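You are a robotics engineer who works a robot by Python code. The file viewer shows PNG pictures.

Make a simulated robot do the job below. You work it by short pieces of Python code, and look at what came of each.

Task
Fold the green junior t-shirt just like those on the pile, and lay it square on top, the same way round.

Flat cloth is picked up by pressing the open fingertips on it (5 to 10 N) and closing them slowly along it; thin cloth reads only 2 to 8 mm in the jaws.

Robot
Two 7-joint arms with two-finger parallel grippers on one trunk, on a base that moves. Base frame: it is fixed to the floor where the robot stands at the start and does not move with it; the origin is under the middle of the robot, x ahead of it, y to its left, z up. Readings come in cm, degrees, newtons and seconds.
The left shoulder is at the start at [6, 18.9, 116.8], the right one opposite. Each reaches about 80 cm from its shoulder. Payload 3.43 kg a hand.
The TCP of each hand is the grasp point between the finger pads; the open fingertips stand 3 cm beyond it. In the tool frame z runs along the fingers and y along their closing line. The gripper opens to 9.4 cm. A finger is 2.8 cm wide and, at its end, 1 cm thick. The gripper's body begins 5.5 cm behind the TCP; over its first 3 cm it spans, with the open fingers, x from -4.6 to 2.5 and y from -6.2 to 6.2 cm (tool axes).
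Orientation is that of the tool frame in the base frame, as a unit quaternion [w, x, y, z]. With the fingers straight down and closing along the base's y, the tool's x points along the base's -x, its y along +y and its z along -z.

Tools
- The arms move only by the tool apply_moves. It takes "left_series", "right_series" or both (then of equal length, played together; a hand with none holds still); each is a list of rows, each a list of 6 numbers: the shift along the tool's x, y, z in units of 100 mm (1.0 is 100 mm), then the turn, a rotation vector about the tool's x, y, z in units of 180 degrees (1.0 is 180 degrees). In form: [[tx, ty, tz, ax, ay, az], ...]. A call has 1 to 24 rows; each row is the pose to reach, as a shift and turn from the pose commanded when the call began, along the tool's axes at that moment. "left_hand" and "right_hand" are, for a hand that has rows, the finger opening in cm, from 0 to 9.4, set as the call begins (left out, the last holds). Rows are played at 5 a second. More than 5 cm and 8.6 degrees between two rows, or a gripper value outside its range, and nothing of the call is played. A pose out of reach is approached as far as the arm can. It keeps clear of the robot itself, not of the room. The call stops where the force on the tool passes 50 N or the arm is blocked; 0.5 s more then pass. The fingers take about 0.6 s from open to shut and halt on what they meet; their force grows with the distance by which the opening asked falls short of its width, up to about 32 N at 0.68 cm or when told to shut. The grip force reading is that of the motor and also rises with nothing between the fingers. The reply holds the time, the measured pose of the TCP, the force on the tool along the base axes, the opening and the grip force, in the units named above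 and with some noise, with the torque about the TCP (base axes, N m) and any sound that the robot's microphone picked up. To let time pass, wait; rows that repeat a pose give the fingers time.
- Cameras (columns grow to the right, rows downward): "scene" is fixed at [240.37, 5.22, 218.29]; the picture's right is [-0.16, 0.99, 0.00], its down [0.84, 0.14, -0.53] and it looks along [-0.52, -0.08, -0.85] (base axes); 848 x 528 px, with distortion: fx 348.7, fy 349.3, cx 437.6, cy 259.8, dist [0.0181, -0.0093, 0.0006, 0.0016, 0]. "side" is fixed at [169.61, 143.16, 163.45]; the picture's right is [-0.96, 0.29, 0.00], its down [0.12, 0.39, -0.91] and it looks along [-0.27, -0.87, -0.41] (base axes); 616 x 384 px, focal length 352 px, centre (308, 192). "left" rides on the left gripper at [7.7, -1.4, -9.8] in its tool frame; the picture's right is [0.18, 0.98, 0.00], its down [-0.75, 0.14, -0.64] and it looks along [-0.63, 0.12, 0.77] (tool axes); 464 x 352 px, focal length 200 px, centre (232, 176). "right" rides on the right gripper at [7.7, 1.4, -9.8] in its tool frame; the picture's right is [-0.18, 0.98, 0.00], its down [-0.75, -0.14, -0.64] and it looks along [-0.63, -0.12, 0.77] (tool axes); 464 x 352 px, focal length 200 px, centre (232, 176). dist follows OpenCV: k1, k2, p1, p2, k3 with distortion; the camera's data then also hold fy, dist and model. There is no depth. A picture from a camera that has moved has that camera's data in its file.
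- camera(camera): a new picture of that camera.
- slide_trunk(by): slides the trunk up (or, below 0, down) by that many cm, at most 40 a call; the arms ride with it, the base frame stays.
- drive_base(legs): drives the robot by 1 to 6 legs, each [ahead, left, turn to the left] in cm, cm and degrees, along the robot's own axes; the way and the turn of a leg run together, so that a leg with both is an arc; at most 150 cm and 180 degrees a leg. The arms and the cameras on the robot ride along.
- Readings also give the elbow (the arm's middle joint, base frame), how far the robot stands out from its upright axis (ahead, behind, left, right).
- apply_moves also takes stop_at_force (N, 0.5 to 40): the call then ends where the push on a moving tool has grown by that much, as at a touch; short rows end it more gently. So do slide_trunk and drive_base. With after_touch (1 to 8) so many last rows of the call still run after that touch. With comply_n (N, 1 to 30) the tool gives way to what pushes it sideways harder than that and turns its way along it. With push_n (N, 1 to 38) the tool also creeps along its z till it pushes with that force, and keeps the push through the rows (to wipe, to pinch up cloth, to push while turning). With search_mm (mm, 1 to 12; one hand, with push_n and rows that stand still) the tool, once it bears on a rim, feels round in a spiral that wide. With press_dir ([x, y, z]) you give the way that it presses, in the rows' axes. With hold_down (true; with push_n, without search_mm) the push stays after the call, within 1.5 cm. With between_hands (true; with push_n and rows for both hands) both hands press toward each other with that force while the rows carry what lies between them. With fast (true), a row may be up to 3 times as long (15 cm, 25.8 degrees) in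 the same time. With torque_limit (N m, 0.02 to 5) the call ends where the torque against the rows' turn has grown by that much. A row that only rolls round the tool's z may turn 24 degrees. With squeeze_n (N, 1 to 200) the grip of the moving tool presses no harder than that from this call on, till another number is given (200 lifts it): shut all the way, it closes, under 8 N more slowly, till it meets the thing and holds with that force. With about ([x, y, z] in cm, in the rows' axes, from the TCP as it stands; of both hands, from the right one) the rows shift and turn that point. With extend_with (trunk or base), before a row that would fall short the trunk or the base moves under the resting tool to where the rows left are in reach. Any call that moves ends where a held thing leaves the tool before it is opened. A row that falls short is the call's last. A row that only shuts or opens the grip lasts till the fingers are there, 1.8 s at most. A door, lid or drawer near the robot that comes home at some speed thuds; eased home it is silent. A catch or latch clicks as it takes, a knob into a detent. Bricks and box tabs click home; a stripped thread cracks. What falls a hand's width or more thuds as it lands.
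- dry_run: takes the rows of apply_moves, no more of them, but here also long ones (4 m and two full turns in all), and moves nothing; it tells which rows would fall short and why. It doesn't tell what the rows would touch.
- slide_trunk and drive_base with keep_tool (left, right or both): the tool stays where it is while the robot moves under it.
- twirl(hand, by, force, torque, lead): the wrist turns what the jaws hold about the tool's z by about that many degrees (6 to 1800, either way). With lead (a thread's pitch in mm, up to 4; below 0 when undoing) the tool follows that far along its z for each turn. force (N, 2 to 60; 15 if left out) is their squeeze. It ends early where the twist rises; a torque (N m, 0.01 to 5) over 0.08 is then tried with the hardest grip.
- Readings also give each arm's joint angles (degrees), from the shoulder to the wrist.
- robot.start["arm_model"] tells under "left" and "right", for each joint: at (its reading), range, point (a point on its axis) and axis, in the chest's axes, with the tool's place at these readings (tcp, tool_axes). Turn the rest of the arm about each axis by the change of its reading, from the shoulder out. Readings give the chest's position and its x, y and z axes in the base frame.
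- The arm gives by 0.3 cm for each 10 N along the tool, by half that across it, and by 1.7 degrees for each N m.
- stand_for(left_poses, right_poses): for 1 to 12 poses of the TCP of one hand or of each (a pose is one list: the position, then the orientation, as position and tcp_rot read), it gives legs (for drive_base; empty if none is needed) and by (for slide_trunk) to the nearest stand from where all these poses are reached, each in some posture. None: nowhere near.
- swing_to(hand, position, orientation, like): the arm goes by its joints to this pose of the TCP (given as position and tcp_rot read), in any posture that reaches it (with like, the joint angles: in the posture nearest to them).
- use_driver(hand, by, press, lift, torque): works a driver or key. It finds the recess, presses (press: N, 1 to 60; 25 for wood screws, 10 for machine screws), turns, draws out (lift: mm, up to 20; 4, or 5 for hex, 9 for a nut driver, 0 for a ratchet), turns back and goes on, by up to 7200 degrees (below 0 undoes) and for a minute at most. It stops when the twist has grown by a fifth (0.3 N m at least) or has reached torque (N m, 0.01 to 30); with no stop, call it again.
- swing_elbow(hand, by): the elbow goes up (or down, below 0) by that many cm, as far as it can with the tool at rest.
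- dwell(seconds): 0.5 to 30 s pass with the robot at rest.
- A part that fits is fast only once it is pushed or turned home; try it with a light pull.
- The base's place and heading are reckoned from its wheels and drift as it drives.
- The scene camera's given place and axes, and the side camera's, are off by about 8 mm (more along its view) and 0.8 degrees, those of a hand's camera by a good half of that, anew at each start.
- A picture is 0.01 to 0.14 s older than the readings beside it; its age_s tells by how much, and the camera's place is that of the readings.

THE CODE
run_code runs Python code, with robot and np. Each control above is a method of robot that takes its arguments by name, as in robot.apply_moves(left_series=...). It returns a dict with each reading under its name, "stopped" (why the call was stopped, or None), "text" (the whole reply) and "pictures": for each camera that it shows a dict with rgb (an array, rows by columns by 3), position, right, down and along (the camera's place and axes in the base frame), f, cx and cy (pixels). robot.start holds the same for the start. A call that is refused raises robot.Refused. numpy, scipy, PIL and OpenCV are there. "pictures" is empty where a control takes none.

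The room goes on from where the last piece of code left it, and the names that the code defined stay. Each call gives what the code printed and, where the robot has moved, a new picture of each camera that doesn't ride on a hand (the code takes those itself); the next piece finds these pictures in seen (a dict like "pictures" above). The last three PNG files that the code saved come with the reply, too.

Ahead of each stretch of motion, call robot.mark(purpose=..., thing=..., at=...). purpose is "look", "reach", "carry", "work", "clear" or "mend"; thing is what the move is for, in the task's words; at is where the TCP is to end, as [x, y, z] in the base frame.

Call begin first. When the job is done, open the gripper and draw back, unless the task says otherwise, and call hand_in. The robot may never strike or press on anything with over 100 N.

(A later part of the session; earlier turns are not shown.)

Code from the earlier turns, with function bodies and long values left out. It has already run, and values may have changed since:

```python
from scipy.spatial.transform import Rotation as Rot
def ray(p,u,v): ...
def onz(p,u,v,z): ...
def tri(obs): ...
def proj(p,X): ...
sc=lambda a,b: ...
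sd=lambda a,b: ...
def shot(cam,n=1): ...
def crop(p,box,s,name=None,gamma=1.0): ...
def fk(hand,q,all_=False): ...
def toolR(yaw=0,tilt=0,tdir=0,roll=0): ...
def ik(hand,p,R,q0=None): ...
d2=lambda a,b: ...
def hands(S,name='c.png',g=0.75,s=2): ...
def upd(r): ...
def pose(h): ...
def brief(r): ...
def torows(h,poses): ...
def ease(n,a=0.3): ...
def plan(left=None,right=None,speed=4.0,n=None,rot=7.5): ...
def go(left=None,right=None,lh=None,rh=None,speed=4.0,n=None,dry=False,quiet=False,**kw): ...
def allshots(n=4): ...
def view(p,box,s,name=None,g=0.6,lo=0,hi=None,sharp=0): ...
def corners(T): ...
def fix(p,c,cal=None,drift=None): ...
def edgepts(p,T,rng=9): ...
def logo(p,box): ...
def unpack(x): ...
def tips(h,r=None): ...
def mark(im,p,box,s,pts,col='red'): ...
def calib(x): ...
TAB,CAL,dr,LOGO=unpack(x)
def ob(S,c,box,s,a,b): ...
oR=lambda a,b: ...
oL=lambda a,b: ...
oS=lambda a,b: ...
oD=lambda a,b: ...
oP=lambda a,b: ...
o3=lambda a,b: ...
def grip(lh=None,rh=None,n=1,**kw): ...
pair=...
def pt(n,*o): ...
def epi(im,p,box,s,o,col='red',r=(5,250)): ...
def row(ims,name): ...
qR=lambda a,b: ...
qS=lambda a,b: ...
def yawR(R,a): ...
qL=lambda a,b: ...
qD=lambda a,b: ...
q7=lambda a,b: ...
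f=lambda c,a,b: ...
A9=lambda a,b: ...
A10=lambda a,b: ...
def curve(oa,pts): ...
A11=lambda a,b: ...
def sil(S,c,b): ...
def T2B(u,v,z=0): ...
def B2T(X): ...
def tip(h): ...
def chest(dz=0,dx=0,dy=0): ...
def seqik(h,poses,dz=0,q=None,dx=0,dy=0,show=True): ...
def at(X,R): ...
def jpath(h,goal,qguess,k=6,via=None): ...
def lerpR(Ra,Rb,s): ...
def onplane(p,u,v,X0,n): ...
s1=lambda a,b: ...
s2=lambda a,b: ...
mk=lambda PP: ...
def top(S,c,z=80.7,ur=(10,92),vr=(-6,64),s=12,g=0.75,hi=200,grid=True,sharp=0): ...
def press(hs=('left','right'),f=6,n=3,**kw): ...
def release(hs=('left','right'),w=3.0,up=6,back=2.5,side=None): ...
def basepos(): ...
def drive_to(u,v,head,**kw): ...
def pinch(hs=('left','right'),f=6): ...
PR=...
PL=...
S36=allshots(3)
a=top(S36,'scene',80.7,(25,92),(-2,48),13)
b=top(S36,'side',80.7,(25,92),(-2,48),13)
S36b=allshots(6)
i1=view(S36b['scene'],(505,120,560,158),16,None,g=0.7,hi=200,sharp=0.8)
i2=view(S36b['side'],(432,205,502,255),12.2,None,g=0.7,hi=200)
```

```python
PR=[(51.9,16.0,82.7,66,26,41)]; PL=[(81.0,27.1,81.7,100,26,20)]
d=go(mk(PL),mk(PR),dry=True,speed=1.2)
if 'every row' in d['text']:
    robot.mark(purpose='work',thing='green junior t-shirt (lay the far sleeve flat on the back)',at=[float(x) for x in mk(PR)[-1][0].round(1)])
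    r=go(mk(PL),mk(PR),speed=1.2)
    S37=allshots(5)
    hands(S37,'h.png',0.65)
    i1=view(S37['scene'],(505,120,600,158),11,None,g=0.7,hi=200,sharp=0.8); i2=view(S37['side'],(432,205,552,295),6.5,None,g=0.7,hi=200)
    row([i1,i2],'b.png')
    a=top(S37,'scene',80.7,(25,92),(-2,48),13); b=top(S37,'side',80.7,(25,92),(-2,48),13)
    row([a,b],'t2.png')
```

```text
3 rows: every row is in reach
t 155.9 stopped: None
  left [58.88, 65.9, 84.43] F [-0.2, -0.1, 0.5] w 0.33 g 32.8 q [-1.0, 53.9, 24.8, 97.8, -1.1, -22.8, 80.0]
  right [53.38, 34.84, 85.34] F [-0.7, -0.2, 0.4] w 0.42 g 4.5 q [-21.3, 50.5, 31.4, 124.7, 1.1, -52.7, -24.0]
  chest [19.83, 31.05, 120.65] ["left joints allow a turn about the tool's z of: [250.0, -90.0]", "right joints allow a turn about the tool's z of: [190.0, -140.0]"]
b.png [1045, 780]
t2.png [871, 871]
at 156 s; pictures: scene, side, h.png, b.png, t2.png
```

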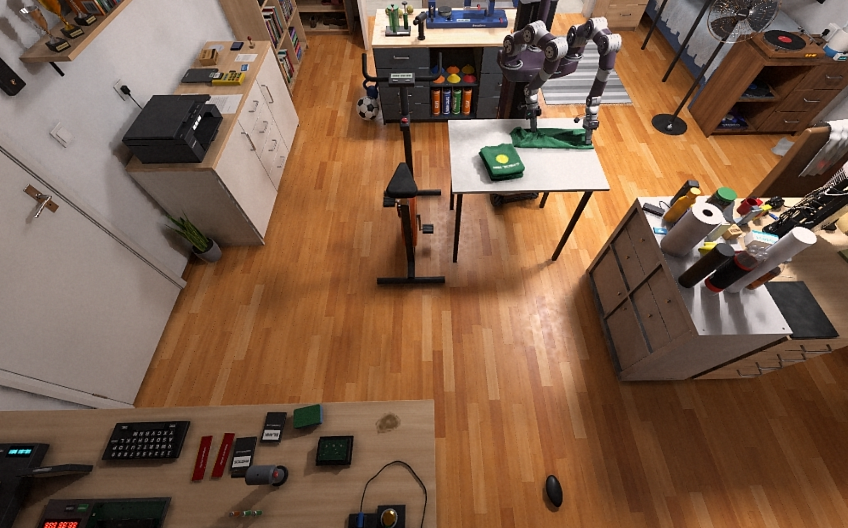

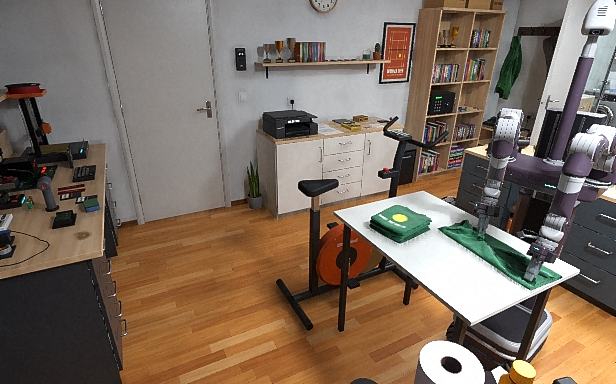

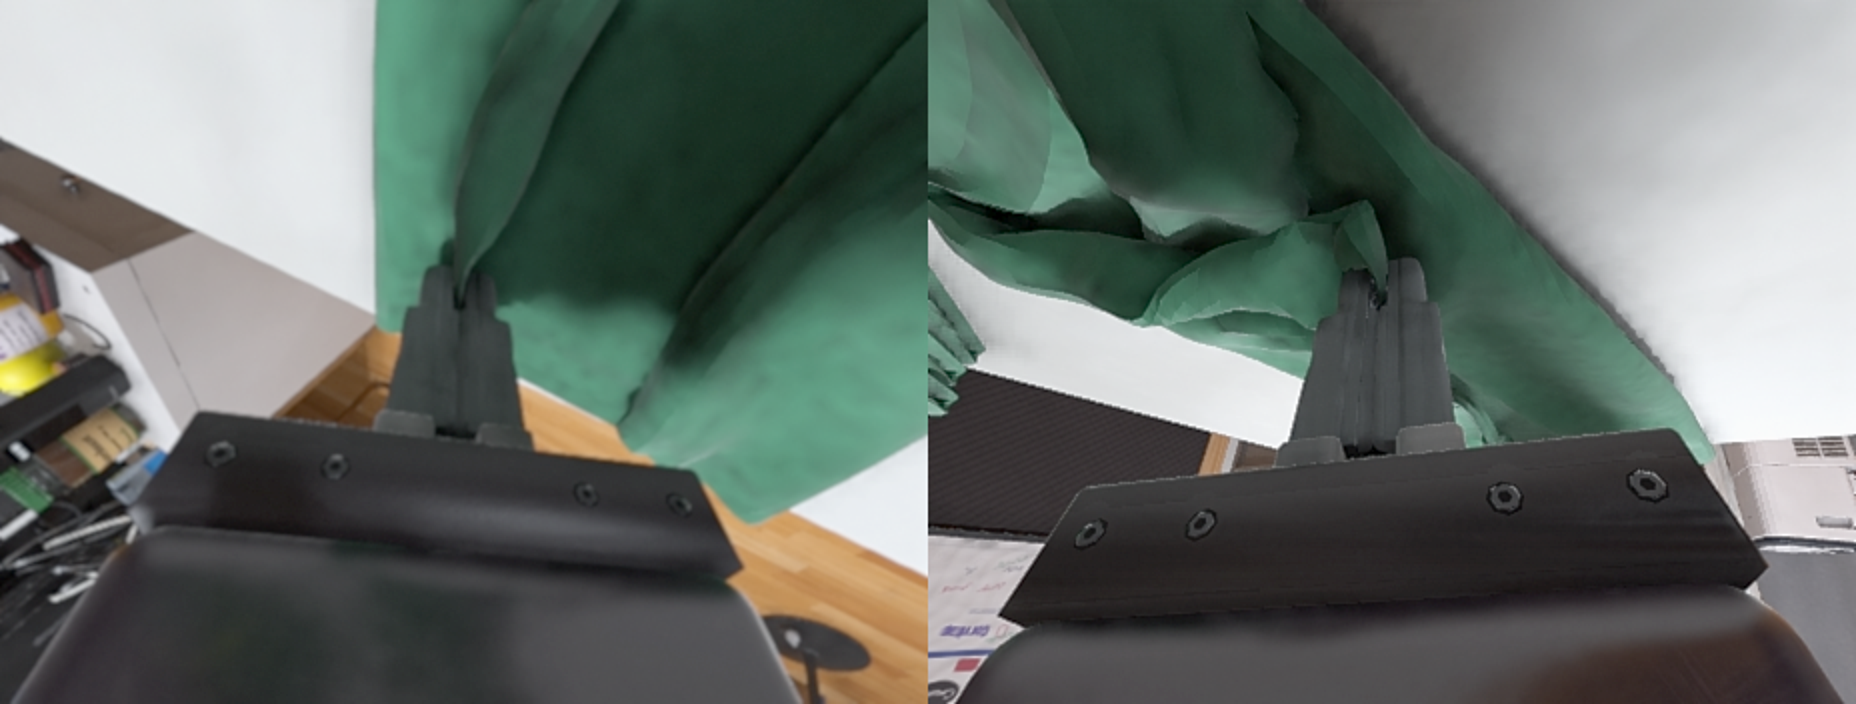

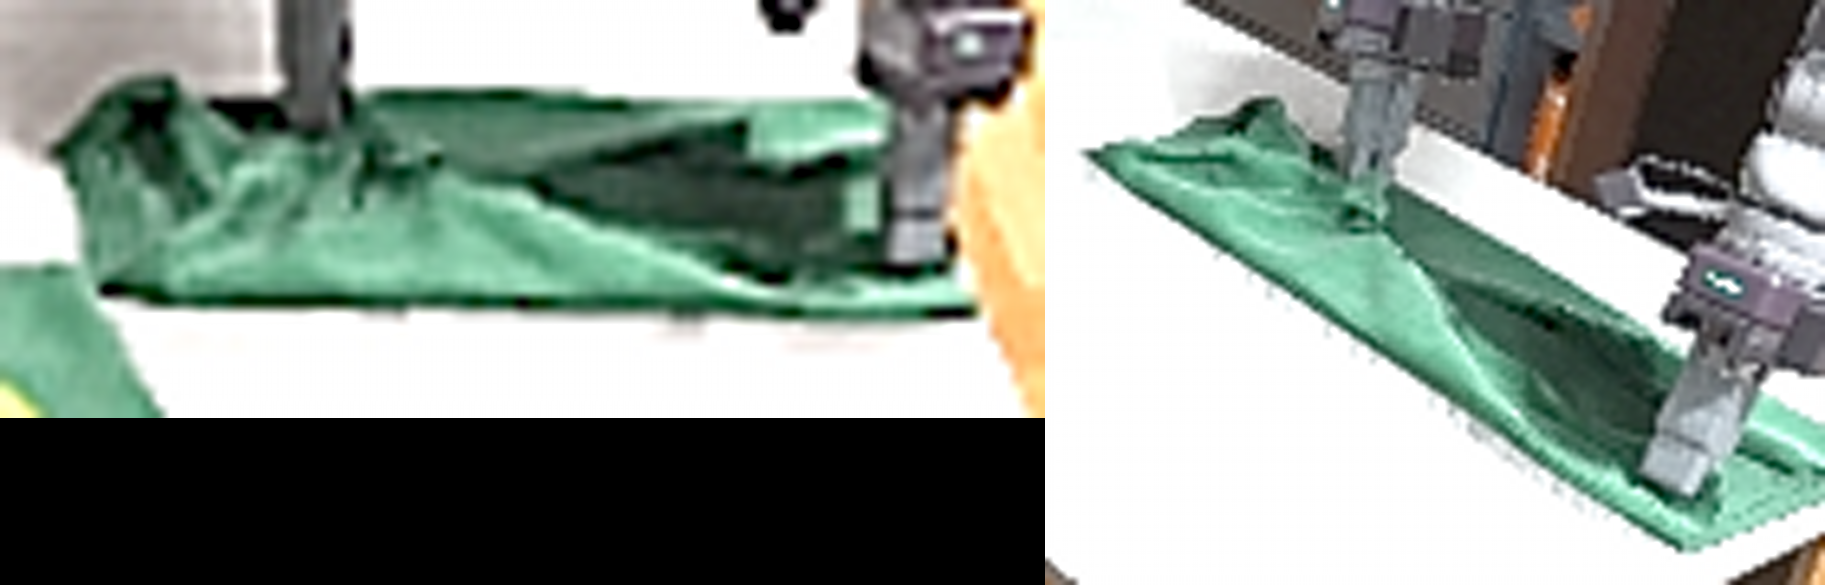

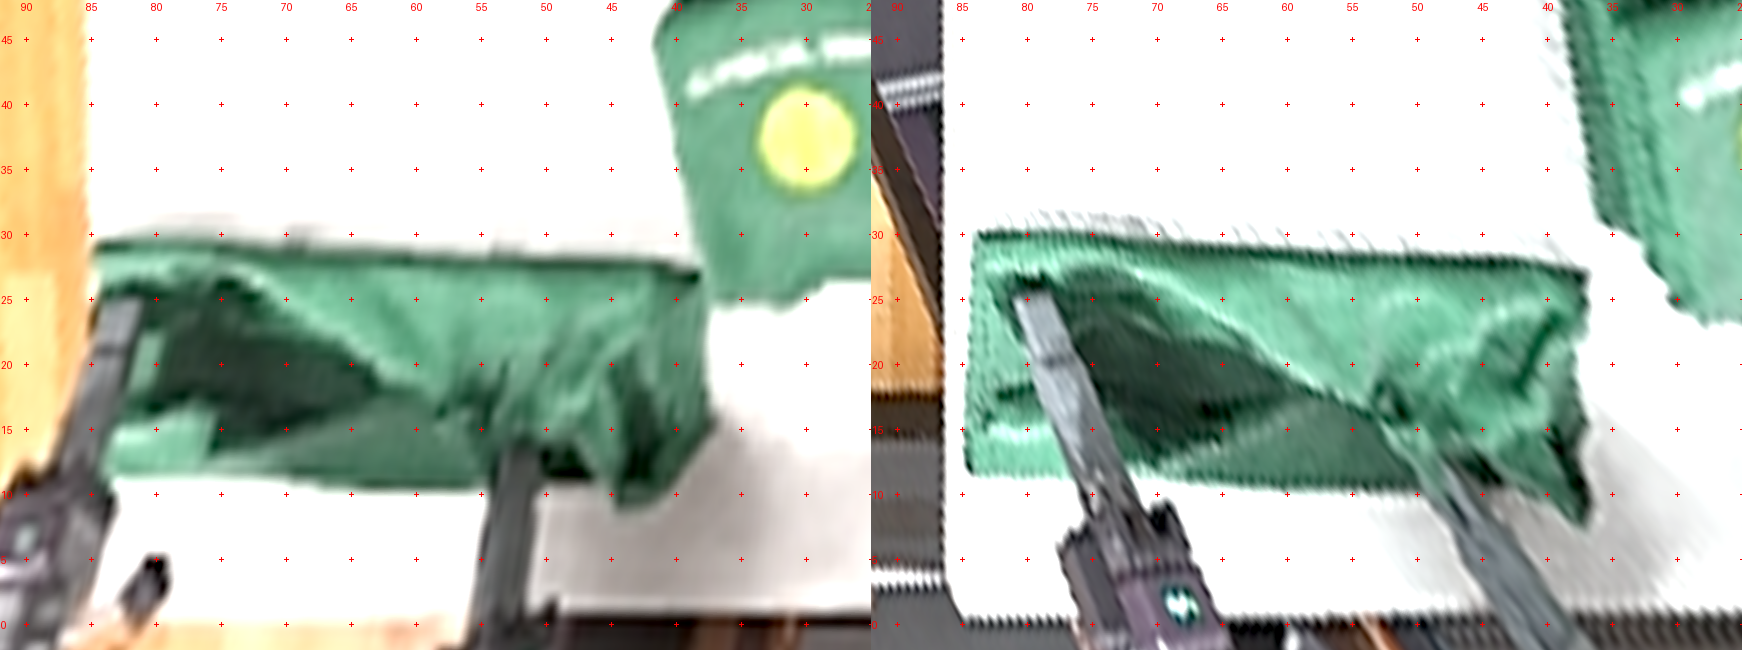

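```python
a=top(S37,'left',81.0,(62,90),(5,36),26); b=top(S37,'right',81.2,(33,72),(5,36),26)
row([a,b],'t.png')
PR=[(51.5,19.5,86.5,70,22,37),(51.1,24.0,88.8,76,18,34),(51.3,21.6,85.8,70,22,37),(51.5,19.8,82.8,66,25,39)]
PL=[(81.0,28.0,82.6,100,24,20),(81.0,29.2,83.4,100,22,20),(81.0,28.6,82.6,100,24,20),(81.0,28.0,81.7,100,26,20)]
d=go(mk(PL),mk(PR),dry=True,speed=2.4)
```

```text
t.png [728, 1014]
10 rows: every row is in reach
at 156 s; pictures: scene, side, t.png
```

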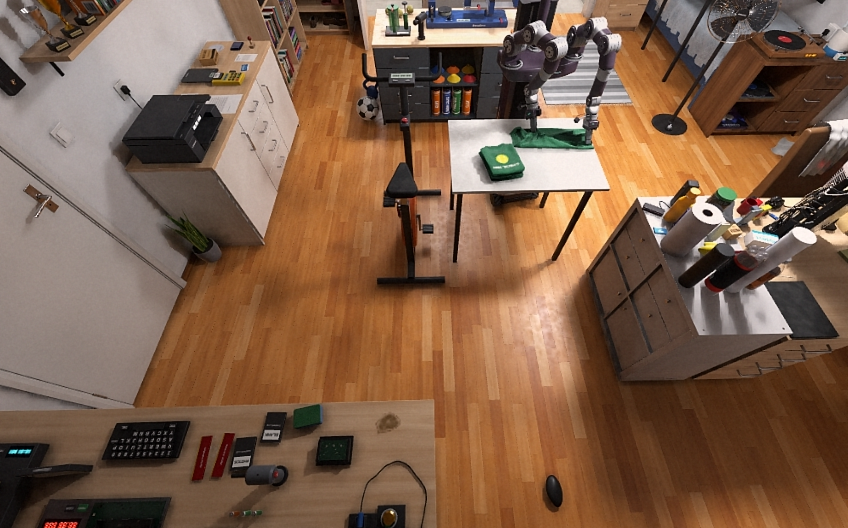

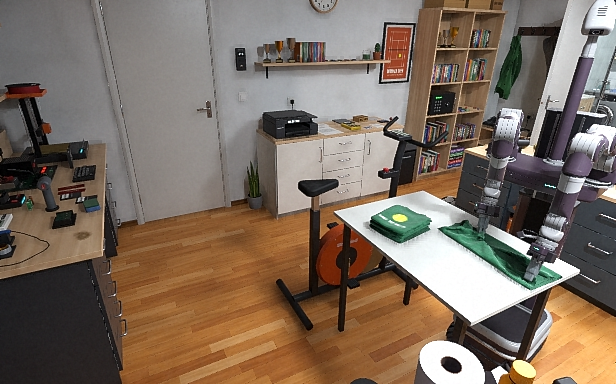

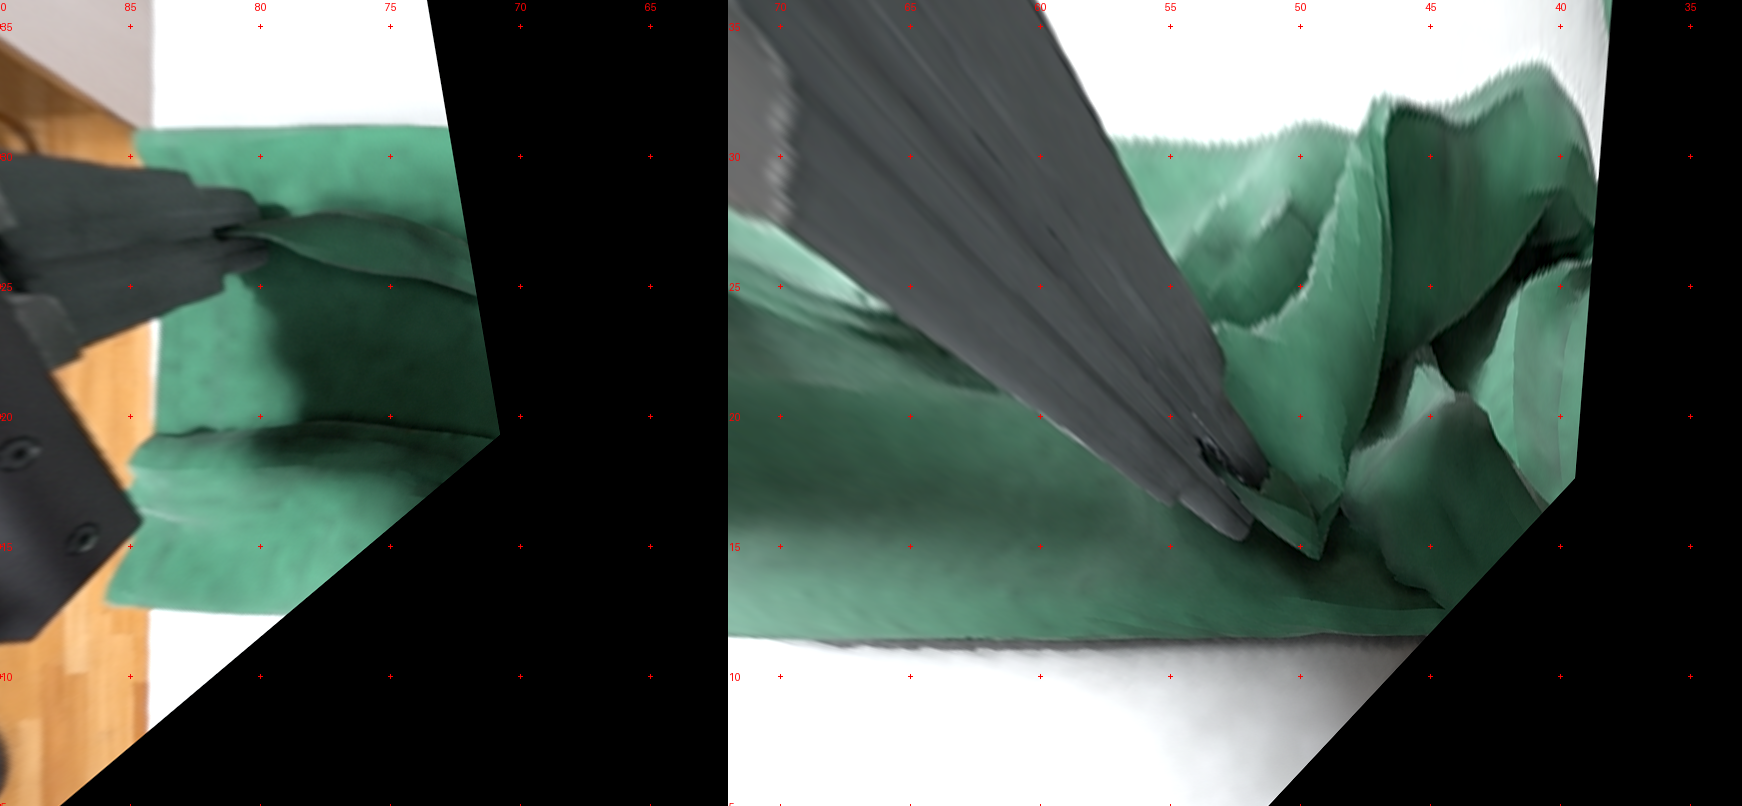

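```python
EZ=np.array([0,0,1.]); ev3=np.array([np.cos(np.radians(TAB[2])),np.sin(np.radians(TAB[2])),0]); eu3=np.cross(EZ,ev3)
def flapR(th,rho,b=34,k=1.0):
    th,b,rho=np.radians([th,b,rho])
    a=np.cos(b)*eu3-np.sin(b)*(np.cos(th)*ev3+k*np.sin(th)*EZ); a/=np.linalg.norm(a)
    z=-EZ+(EZ@a)*a; z/=np.linalg.norm(z); y=np.cross(z,-a); f=y if y@ev3>0 else -y
    z=np.cos(rho)*z+np.sin(rho)*f; x=-a
    return np.stack([x,np.cross(z,x),z],1)
def arc(u,vf,r,th,z0=80.7): return T2B(u,vf+r*np.cos(np.radians(th)),z0+r*np.sin(np.radians(th)))
print(np.degrees(Rot.from_matrix(pose('right')[1].T@flapR(170,15)).magnitude()))
WR=[at(arc(51.9,29.0,12.4,152),flapR(152,20,k=0.7)),at(arc(51.9,29.6,12.2,128),flapR(128,26,k=0.7)),at(arc(51.9,30,12.3,102),flapR(102,32,k=0.7))]
WL=mk([(81,27.6,82.6,100,26,20),(81,28.6,84.0,100,26,20),(81,29.9,85.0,100,26,20)])
seqik('right',WR);
d=go(WL,WR,dry=True,speed=2.6)
```

```text
29.25141902418668
right [55.6 37.  89.3] err 0.0 [ -35.   57.    0.  121.  108.  -23. -123.]
right [59.2 38.  92.9] err 0.0 [ -36.   56.   -4.  118.  117.  -35. -145.]
right [64.  38.8 95. ] err 0.0 [ -34.   56.   -4.  117.  101.  -40. -148.]
11 rows: every row is in reach
at 156 s; pictures: scene, side
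```

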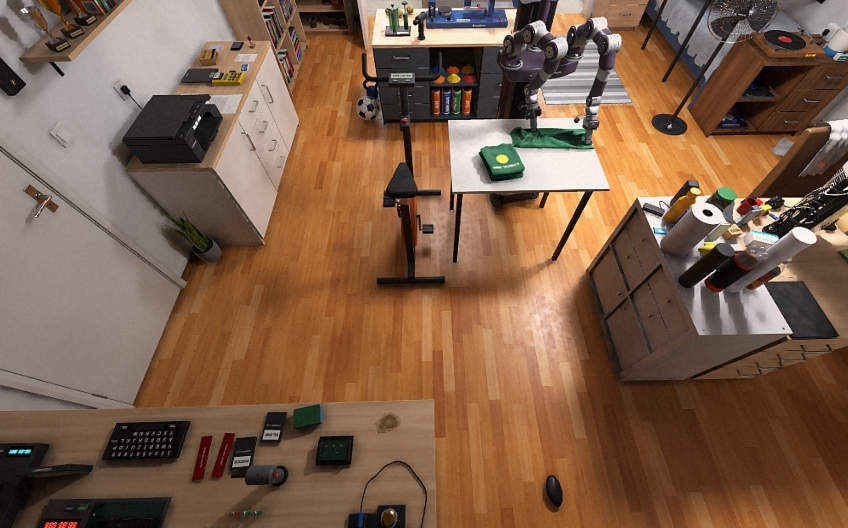

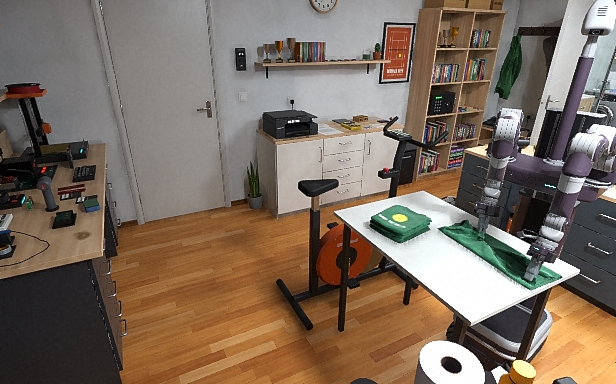

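```python
PR=[(52.1,18.6,86.6,68,14,39),(52.1,22.6,90.4,76,2,35),(52.1,27.6,92.7,90,-8,32)]
PL=[(81,27.6,82.6,100,26,20),(81,28.6,84.0,100,25,20),(81,29.9,85.0,100,24,20)]
seqik('right',mk(PR));
d=go(mk(PL),mk(PR),dry=True,speed=2.6)
if 'every row' in d['text']:
    robot.mark(purpose='mend',thing='green junior t-shirt (raise the far flap so that the buckled sleeve hangs straight)',at=[float(x) for x in mk(PR)[-1][0].round(1)])
    r=go(mk(PL),mk(PR),speed=2.6)
    S38=allshots(5)
    hands(S38,'h.png',0.65)
    i1=view(S38['scene'],(505,112,600,158),11,None,g=0.7,hi=200,sharp=0.8); i2=view(S38['side'],(432,205,552,295),6.5,None,g=0.7,hi=200)
    row([i1,i2],'b.png')
    a=top(S38,'scene',80.7,(25,92),(-2,48),13); b=top(S38,'side',80.7,(25,92),(-2,48),13)
    row([a,b],'t2.png')
```

```text
right [56.3 36.  89.5] err 0.0 [-19.  42.  20. 125.   1. -21. -29.]
right [60.7 37.1 93.4] err 0.0 [-16.  42.  10. 114.  -1.  11. -38.]
right [66.1 38.3 95.7] err 0.0 [-12.  50.   2.  97.   0.  38. -56.]
8 rows: every row is in reach
t 158.2 stopped: None
  left [61.83, 66.53, 87.74] F [-0.4, -0.1, 0.1] w 0.33 g 31.9 q [-1.8, 51.2, 20.6, 95.9, 0.1, -12.1, 80.0]
  right [66.06, 38.44, 95.78] F [-0.3, 0.0, 0.1] w 0.39 g 4.5 q [-12.3, 50.3, 1.5, 98.1, 0.0, 37.9, -55.8]
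  chest [19.91, 31.07, 120.65] ["left joints allow a turn about the tool's z of: [250.0, -90.0]", "right joints allow a turn about the tool's z of: [230.0, -110.0]"]
b.png [1045, 780]
t2.png [871, 871]
at 158 s; pictures: scene, side, h.png, b.png, t2.png
```

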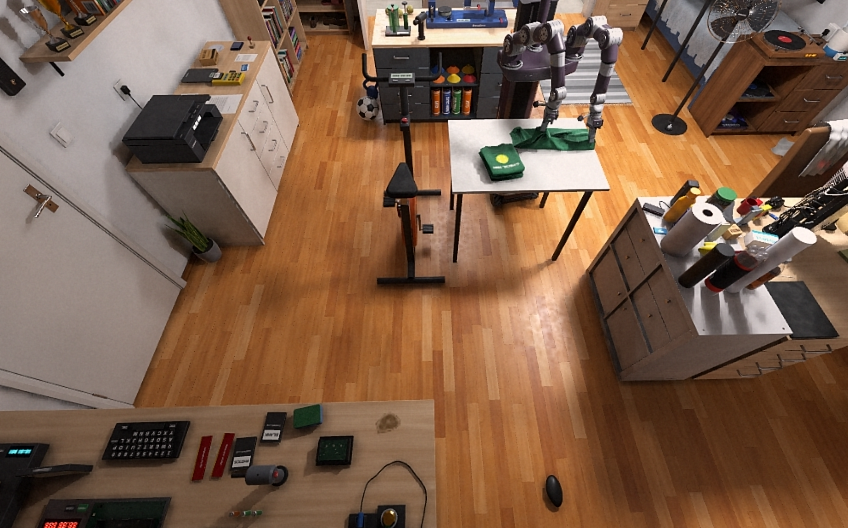

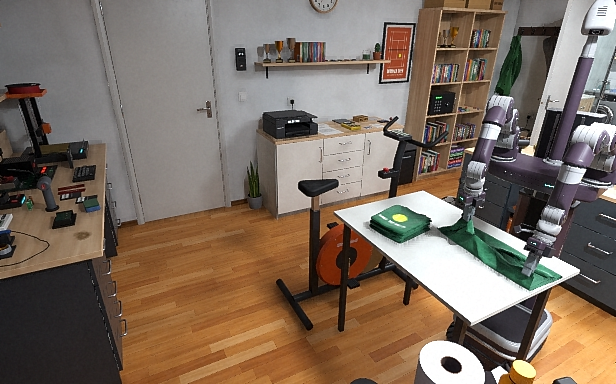

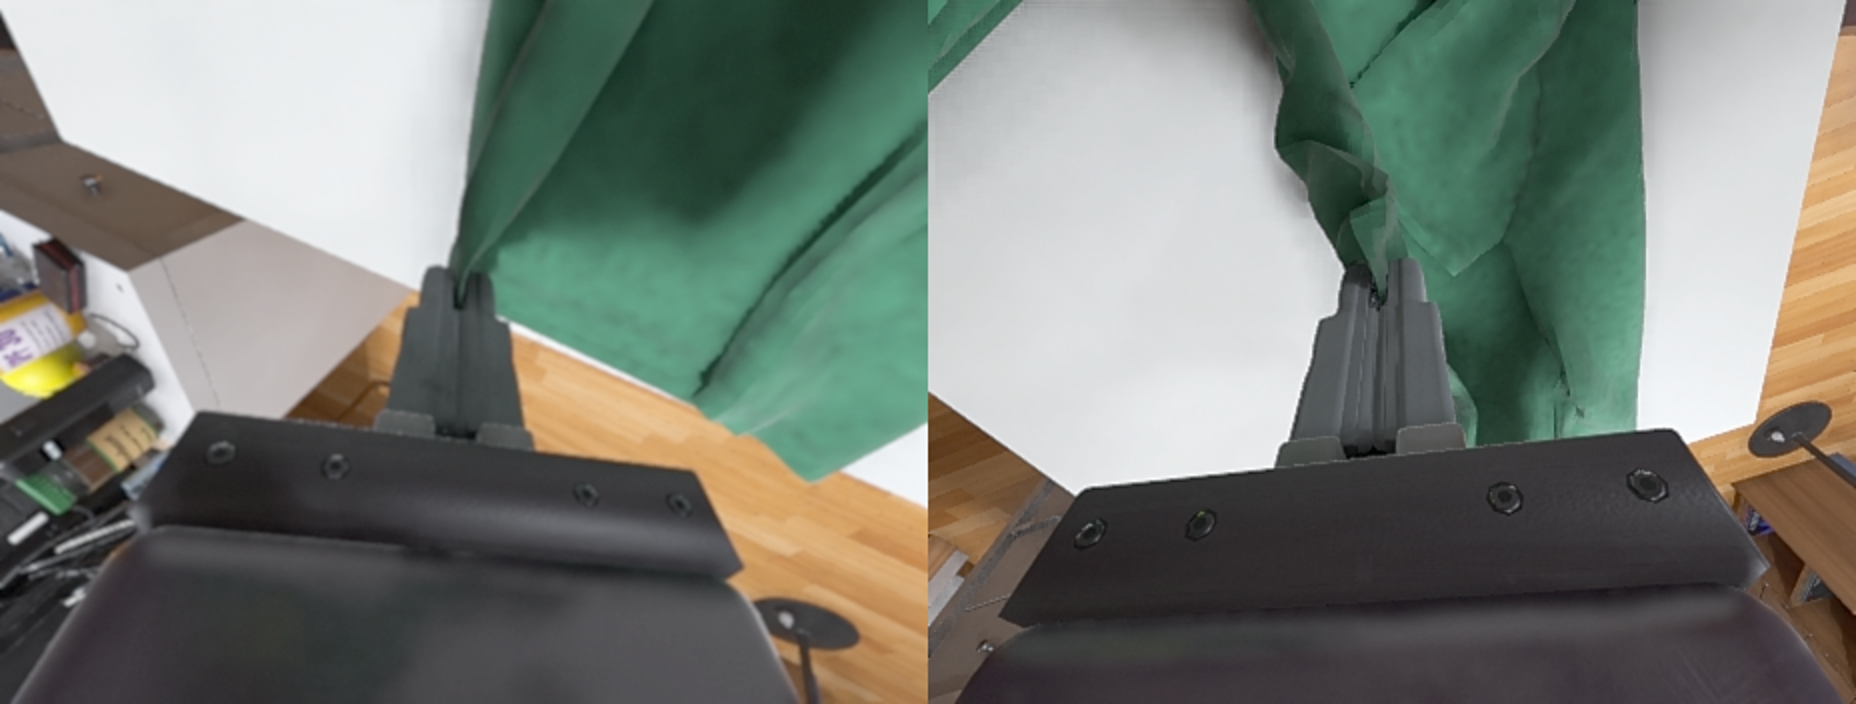

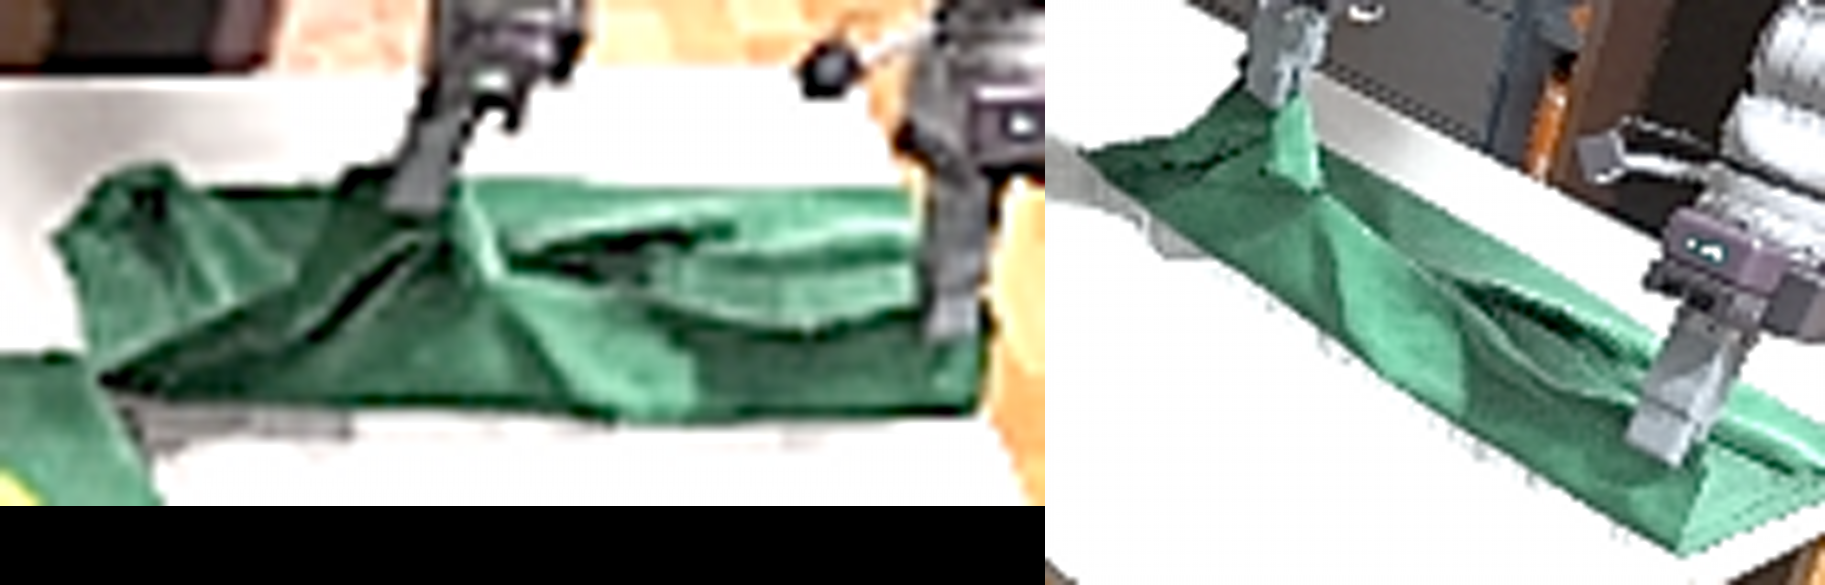

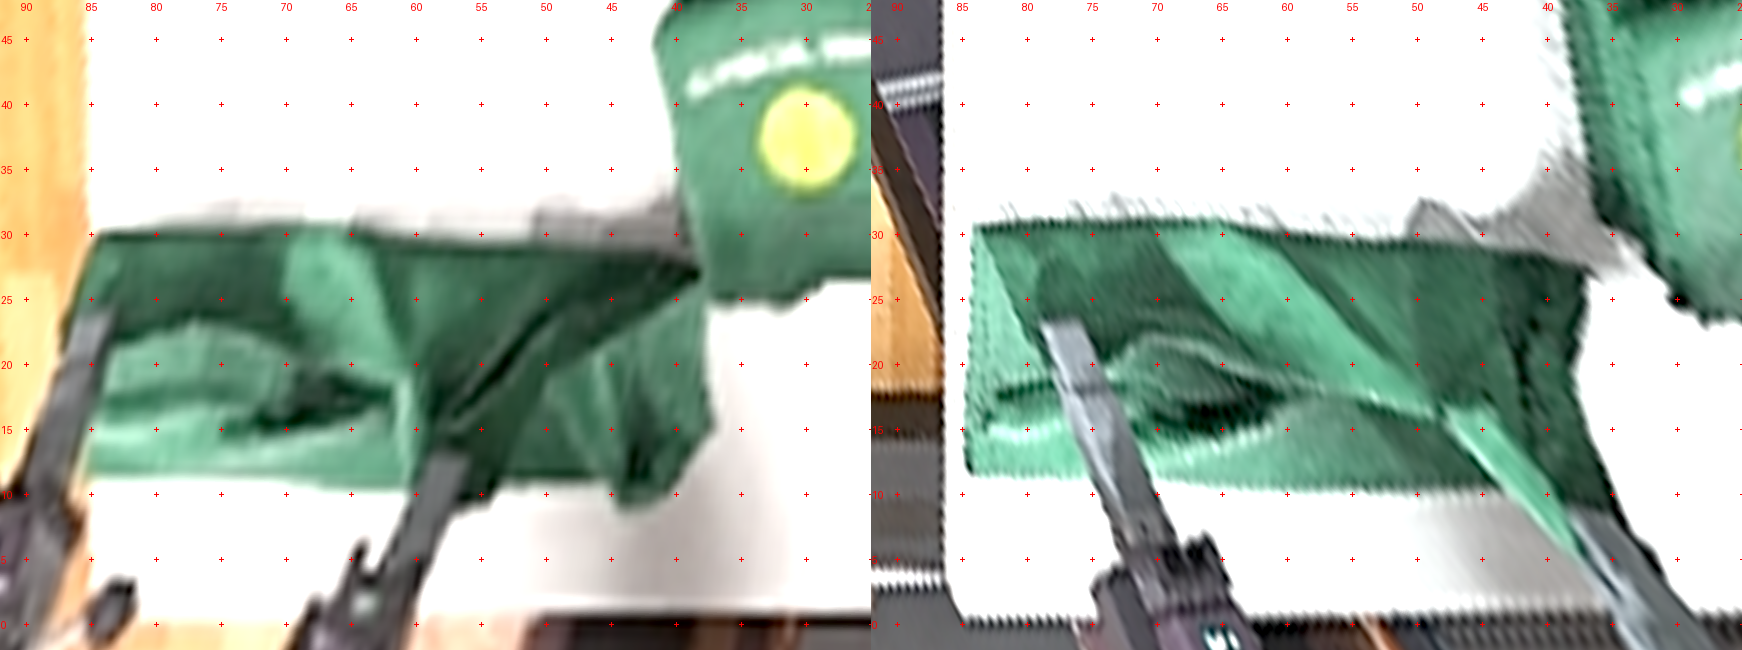

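```python
PR=[(51.9,24.4,90.3,80,-7,34),(51.7,21.1,86.8,72,-5,37),(51.6,19.5,82.7,68,-3,39)]
PL=[(81,28.8,84.0,100,26,20),(81,28.1,82.9,100,28,20),(81,27.8,81.7,100,30,20)]
seqik('right',mk(PR));
d=go(mk(PL),mk(PR),dry=True,speed=2.2)
if 'every row' in d['text']:
    robot.mark(purpose='work',thing='green junior t-shirt (lay the far flap flat on the back)',at=[float(x) for x in mk(PR)[-1][0].round(1)])
    r=go(mk(PL),mk(PR),speed=2.2)
    S39=allshots(5)
    def look3(S,ur=(25,92),vr=(-2,48)):
        hands(S,'h.png',0.65)
        i1=view(S['scene'],(505,112,600,158),11,None,g=0.7,hi=200,sharp=0.8); i2=view(S['side'],(432,205,552,295),6.5,None,g=0.7,hi=200)
        row([i1,i2],'b.png')
        a=top(S,'scene',80.7,ur,vr,13); b=top(S,'side',80.7,ur,vr,13)
        row([a,b],'t2.png')
    look3(S39)
```

```text
right [62.9 37.5 93.3] err 0.0 [-14.  49.   5. 104.   0.  28. -45.]
right [59.6 36.7 89.8] err 0.0 [-16.  49.  10. 109.  -0.  16. -34.]
right [58.  36.2 85.7] err 0.0 [-17.  54.  14. 109.  -1.   6. -28.]
8 rows: every row is in reach
t 160.5 stopped: None
  left [59.3, 66.07, 84.34] F [-0.5, -0.1, 0.3] w 0.33 g 32.4 q [-0.9, 54.1, 26.4, 97.4, -1.2, -27.7, 80.5]
  right [57.87, 36.15, 85.61] F [-0.4, 0.0, 0.6] w 0.39 g 5.0 q [-16.9, 53.3, 14.3, 109.2, 1.0, 5.9, -30.8]
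  chest [19.86, 31.07, 120.66] ["left joints allow a turn about the tool's z of: [250.0, -90.0]", "right joints allow a turn about the tool's z of: [200.0, -140.0]"]
b.png [1045, 780]
t2.png [871, 871]
at 160 s; pictures: scene, side, h.png, b.png, t2.png
```

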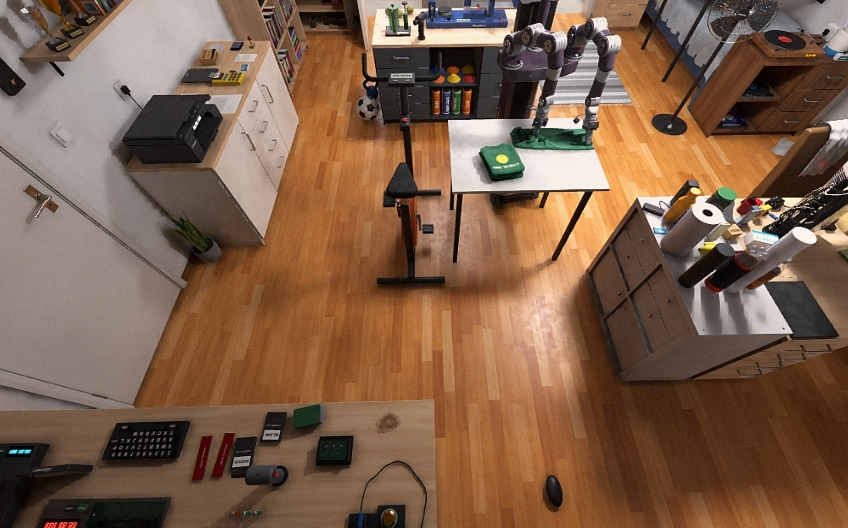

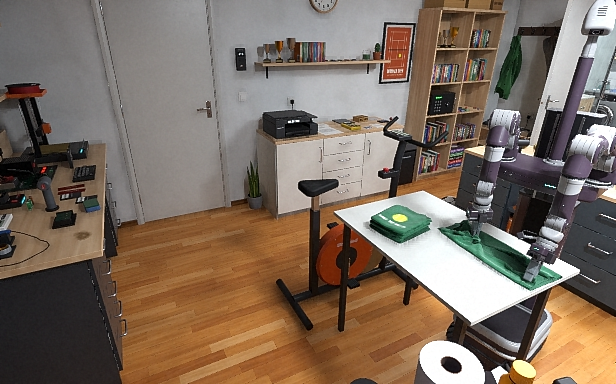

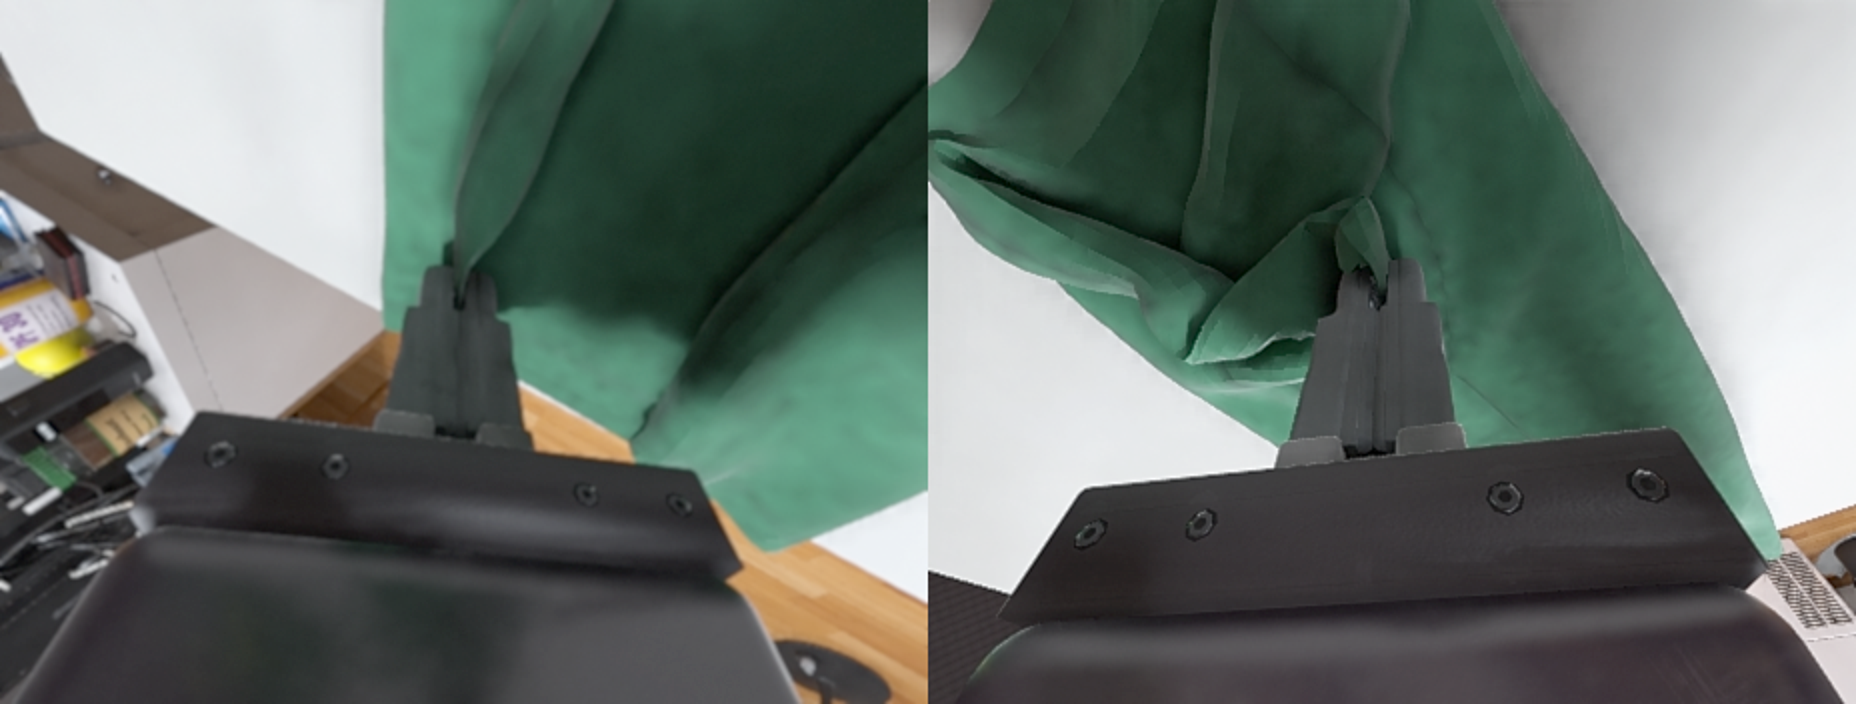

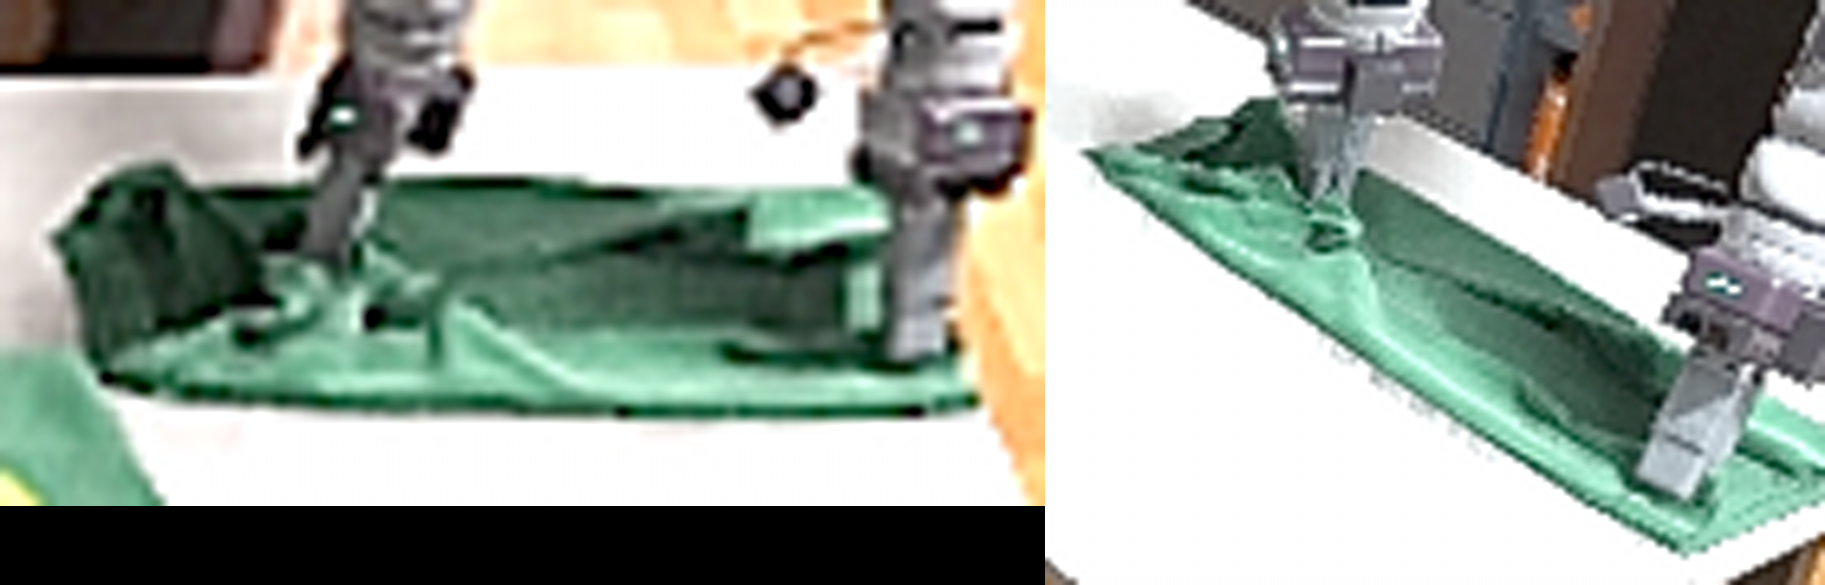

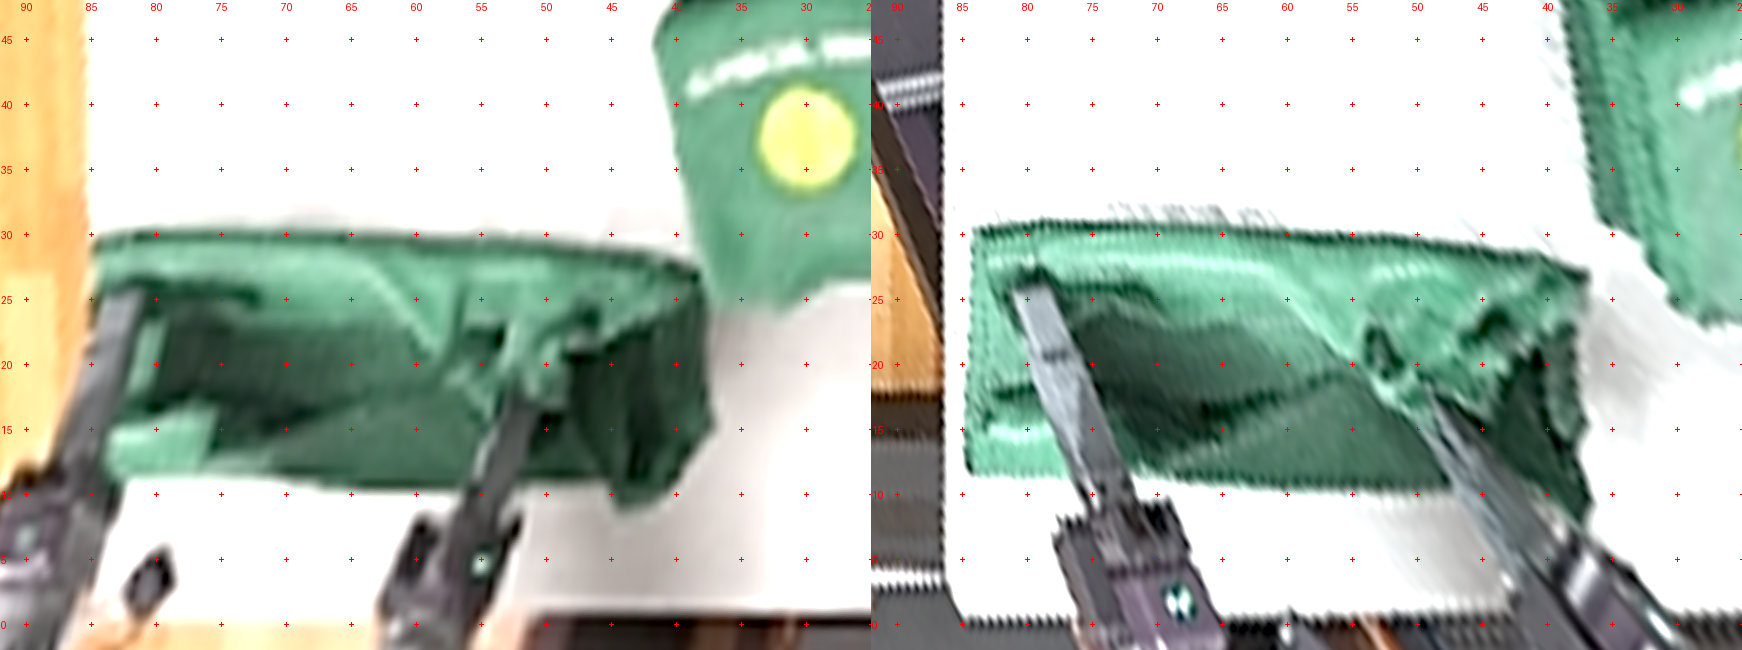

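```python
PR=[(51.9,18.9,82.5,68,-3,39),(53.0,16.6,82.1,68,-3,40),(54.2,14.2,82.3,67,-3,42),(56.0,12.8,85.5,64,0,46),(58,13,90,58,3,50)]
PL=[(81,27.2,81.7,100,27,20),(81,24.8,81.4,100,14,20),(81,22.2,81.5,100,7,20),(81.3,21.3,84.8,104,6,20),(82,23,90,114,6,20)]
seqik('right',mk(PR));seqik('left',mk(PL));
d=go(mk(PL),mk(PR),dry=True,speed=1.8)
if 'every row' in d['text']:
    robot.mark(purpose='clear',thing='green junior t-shirt (let go of the far flap, smoothing its edge down)',at=[float(x) for x in mk(PR)[-1][0].round(1)])
    r=go(mk(PL),mk(PR),lh=1.9,rh=2.4,speed=1.8)
    S40=allshots(5); look3(S40)
```

```text
right [57.3 36.4 85.5] err 0.0 [-18.  54.  14. 109.  -0.   6. -28.]
right [54.9 37.1 85.1] err 0.0 [-22.  53.  16. 111.   2.   3. -27.]
right [52.3 37.9 85.3] err 0.0 [-26.  49.  22. 110.   9.   2. -28.]
right [50.5 39.3 88.5] err 0.0 [-31.  42.  23. 116.  13.  -0. -24.]
right [50.2 41.2 93. ] err 0.0 [-34.  31.  27. 115.  -5.   4.   2.]
left [59.  66.  84.4] err 0.0 [ -1.  54.  26.  97.  -1. -24.  80.]
left [57.2 65.8 84.3] err 0.0 [-0. 55. 21. 96. -4. -5. 83.]
left [55.  65.4 84.5] err 0.0 [ 0. 52. 24. 94.  6.  3. 72.]
left [54.1 65.6 87.8] err 0.0 [ 1. 47. 23. 99.  3.  6. 78.]
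left [55.6 66.6 93. ] err 0.0 [  2.  41.  19. 100.   2.  14.  89.]
11 rows: every row is in reach
t 163.3 stopped: None
  left [55.7, 66.59, 92.93] F [-0.3, -0.3, 0.1] w 1.92 g 0.1 q [1.4, 45.0, 11.7, 104.7, 1.6, 12.4, 89.3]
  right [50.23, 41.25, 93.01] F [-0.3, -0.1, 0.3] w 2.4 g 0.1 q [-33.2, 43.4, 5.3, 128.1, 12.6, 0.3, -15.5]
  chest [19.82, 31.09, 120.93] ["left joints allow a turn about the tool's z of: [260.0, -80.0]", "right joints allow a turn about the tool's z of: [330.0, -330.0]"]
b.png [1045, 780]
t2.png [871, 871]
at 163 s; pictures: scene, side, h.png, b.png, t2.png
```

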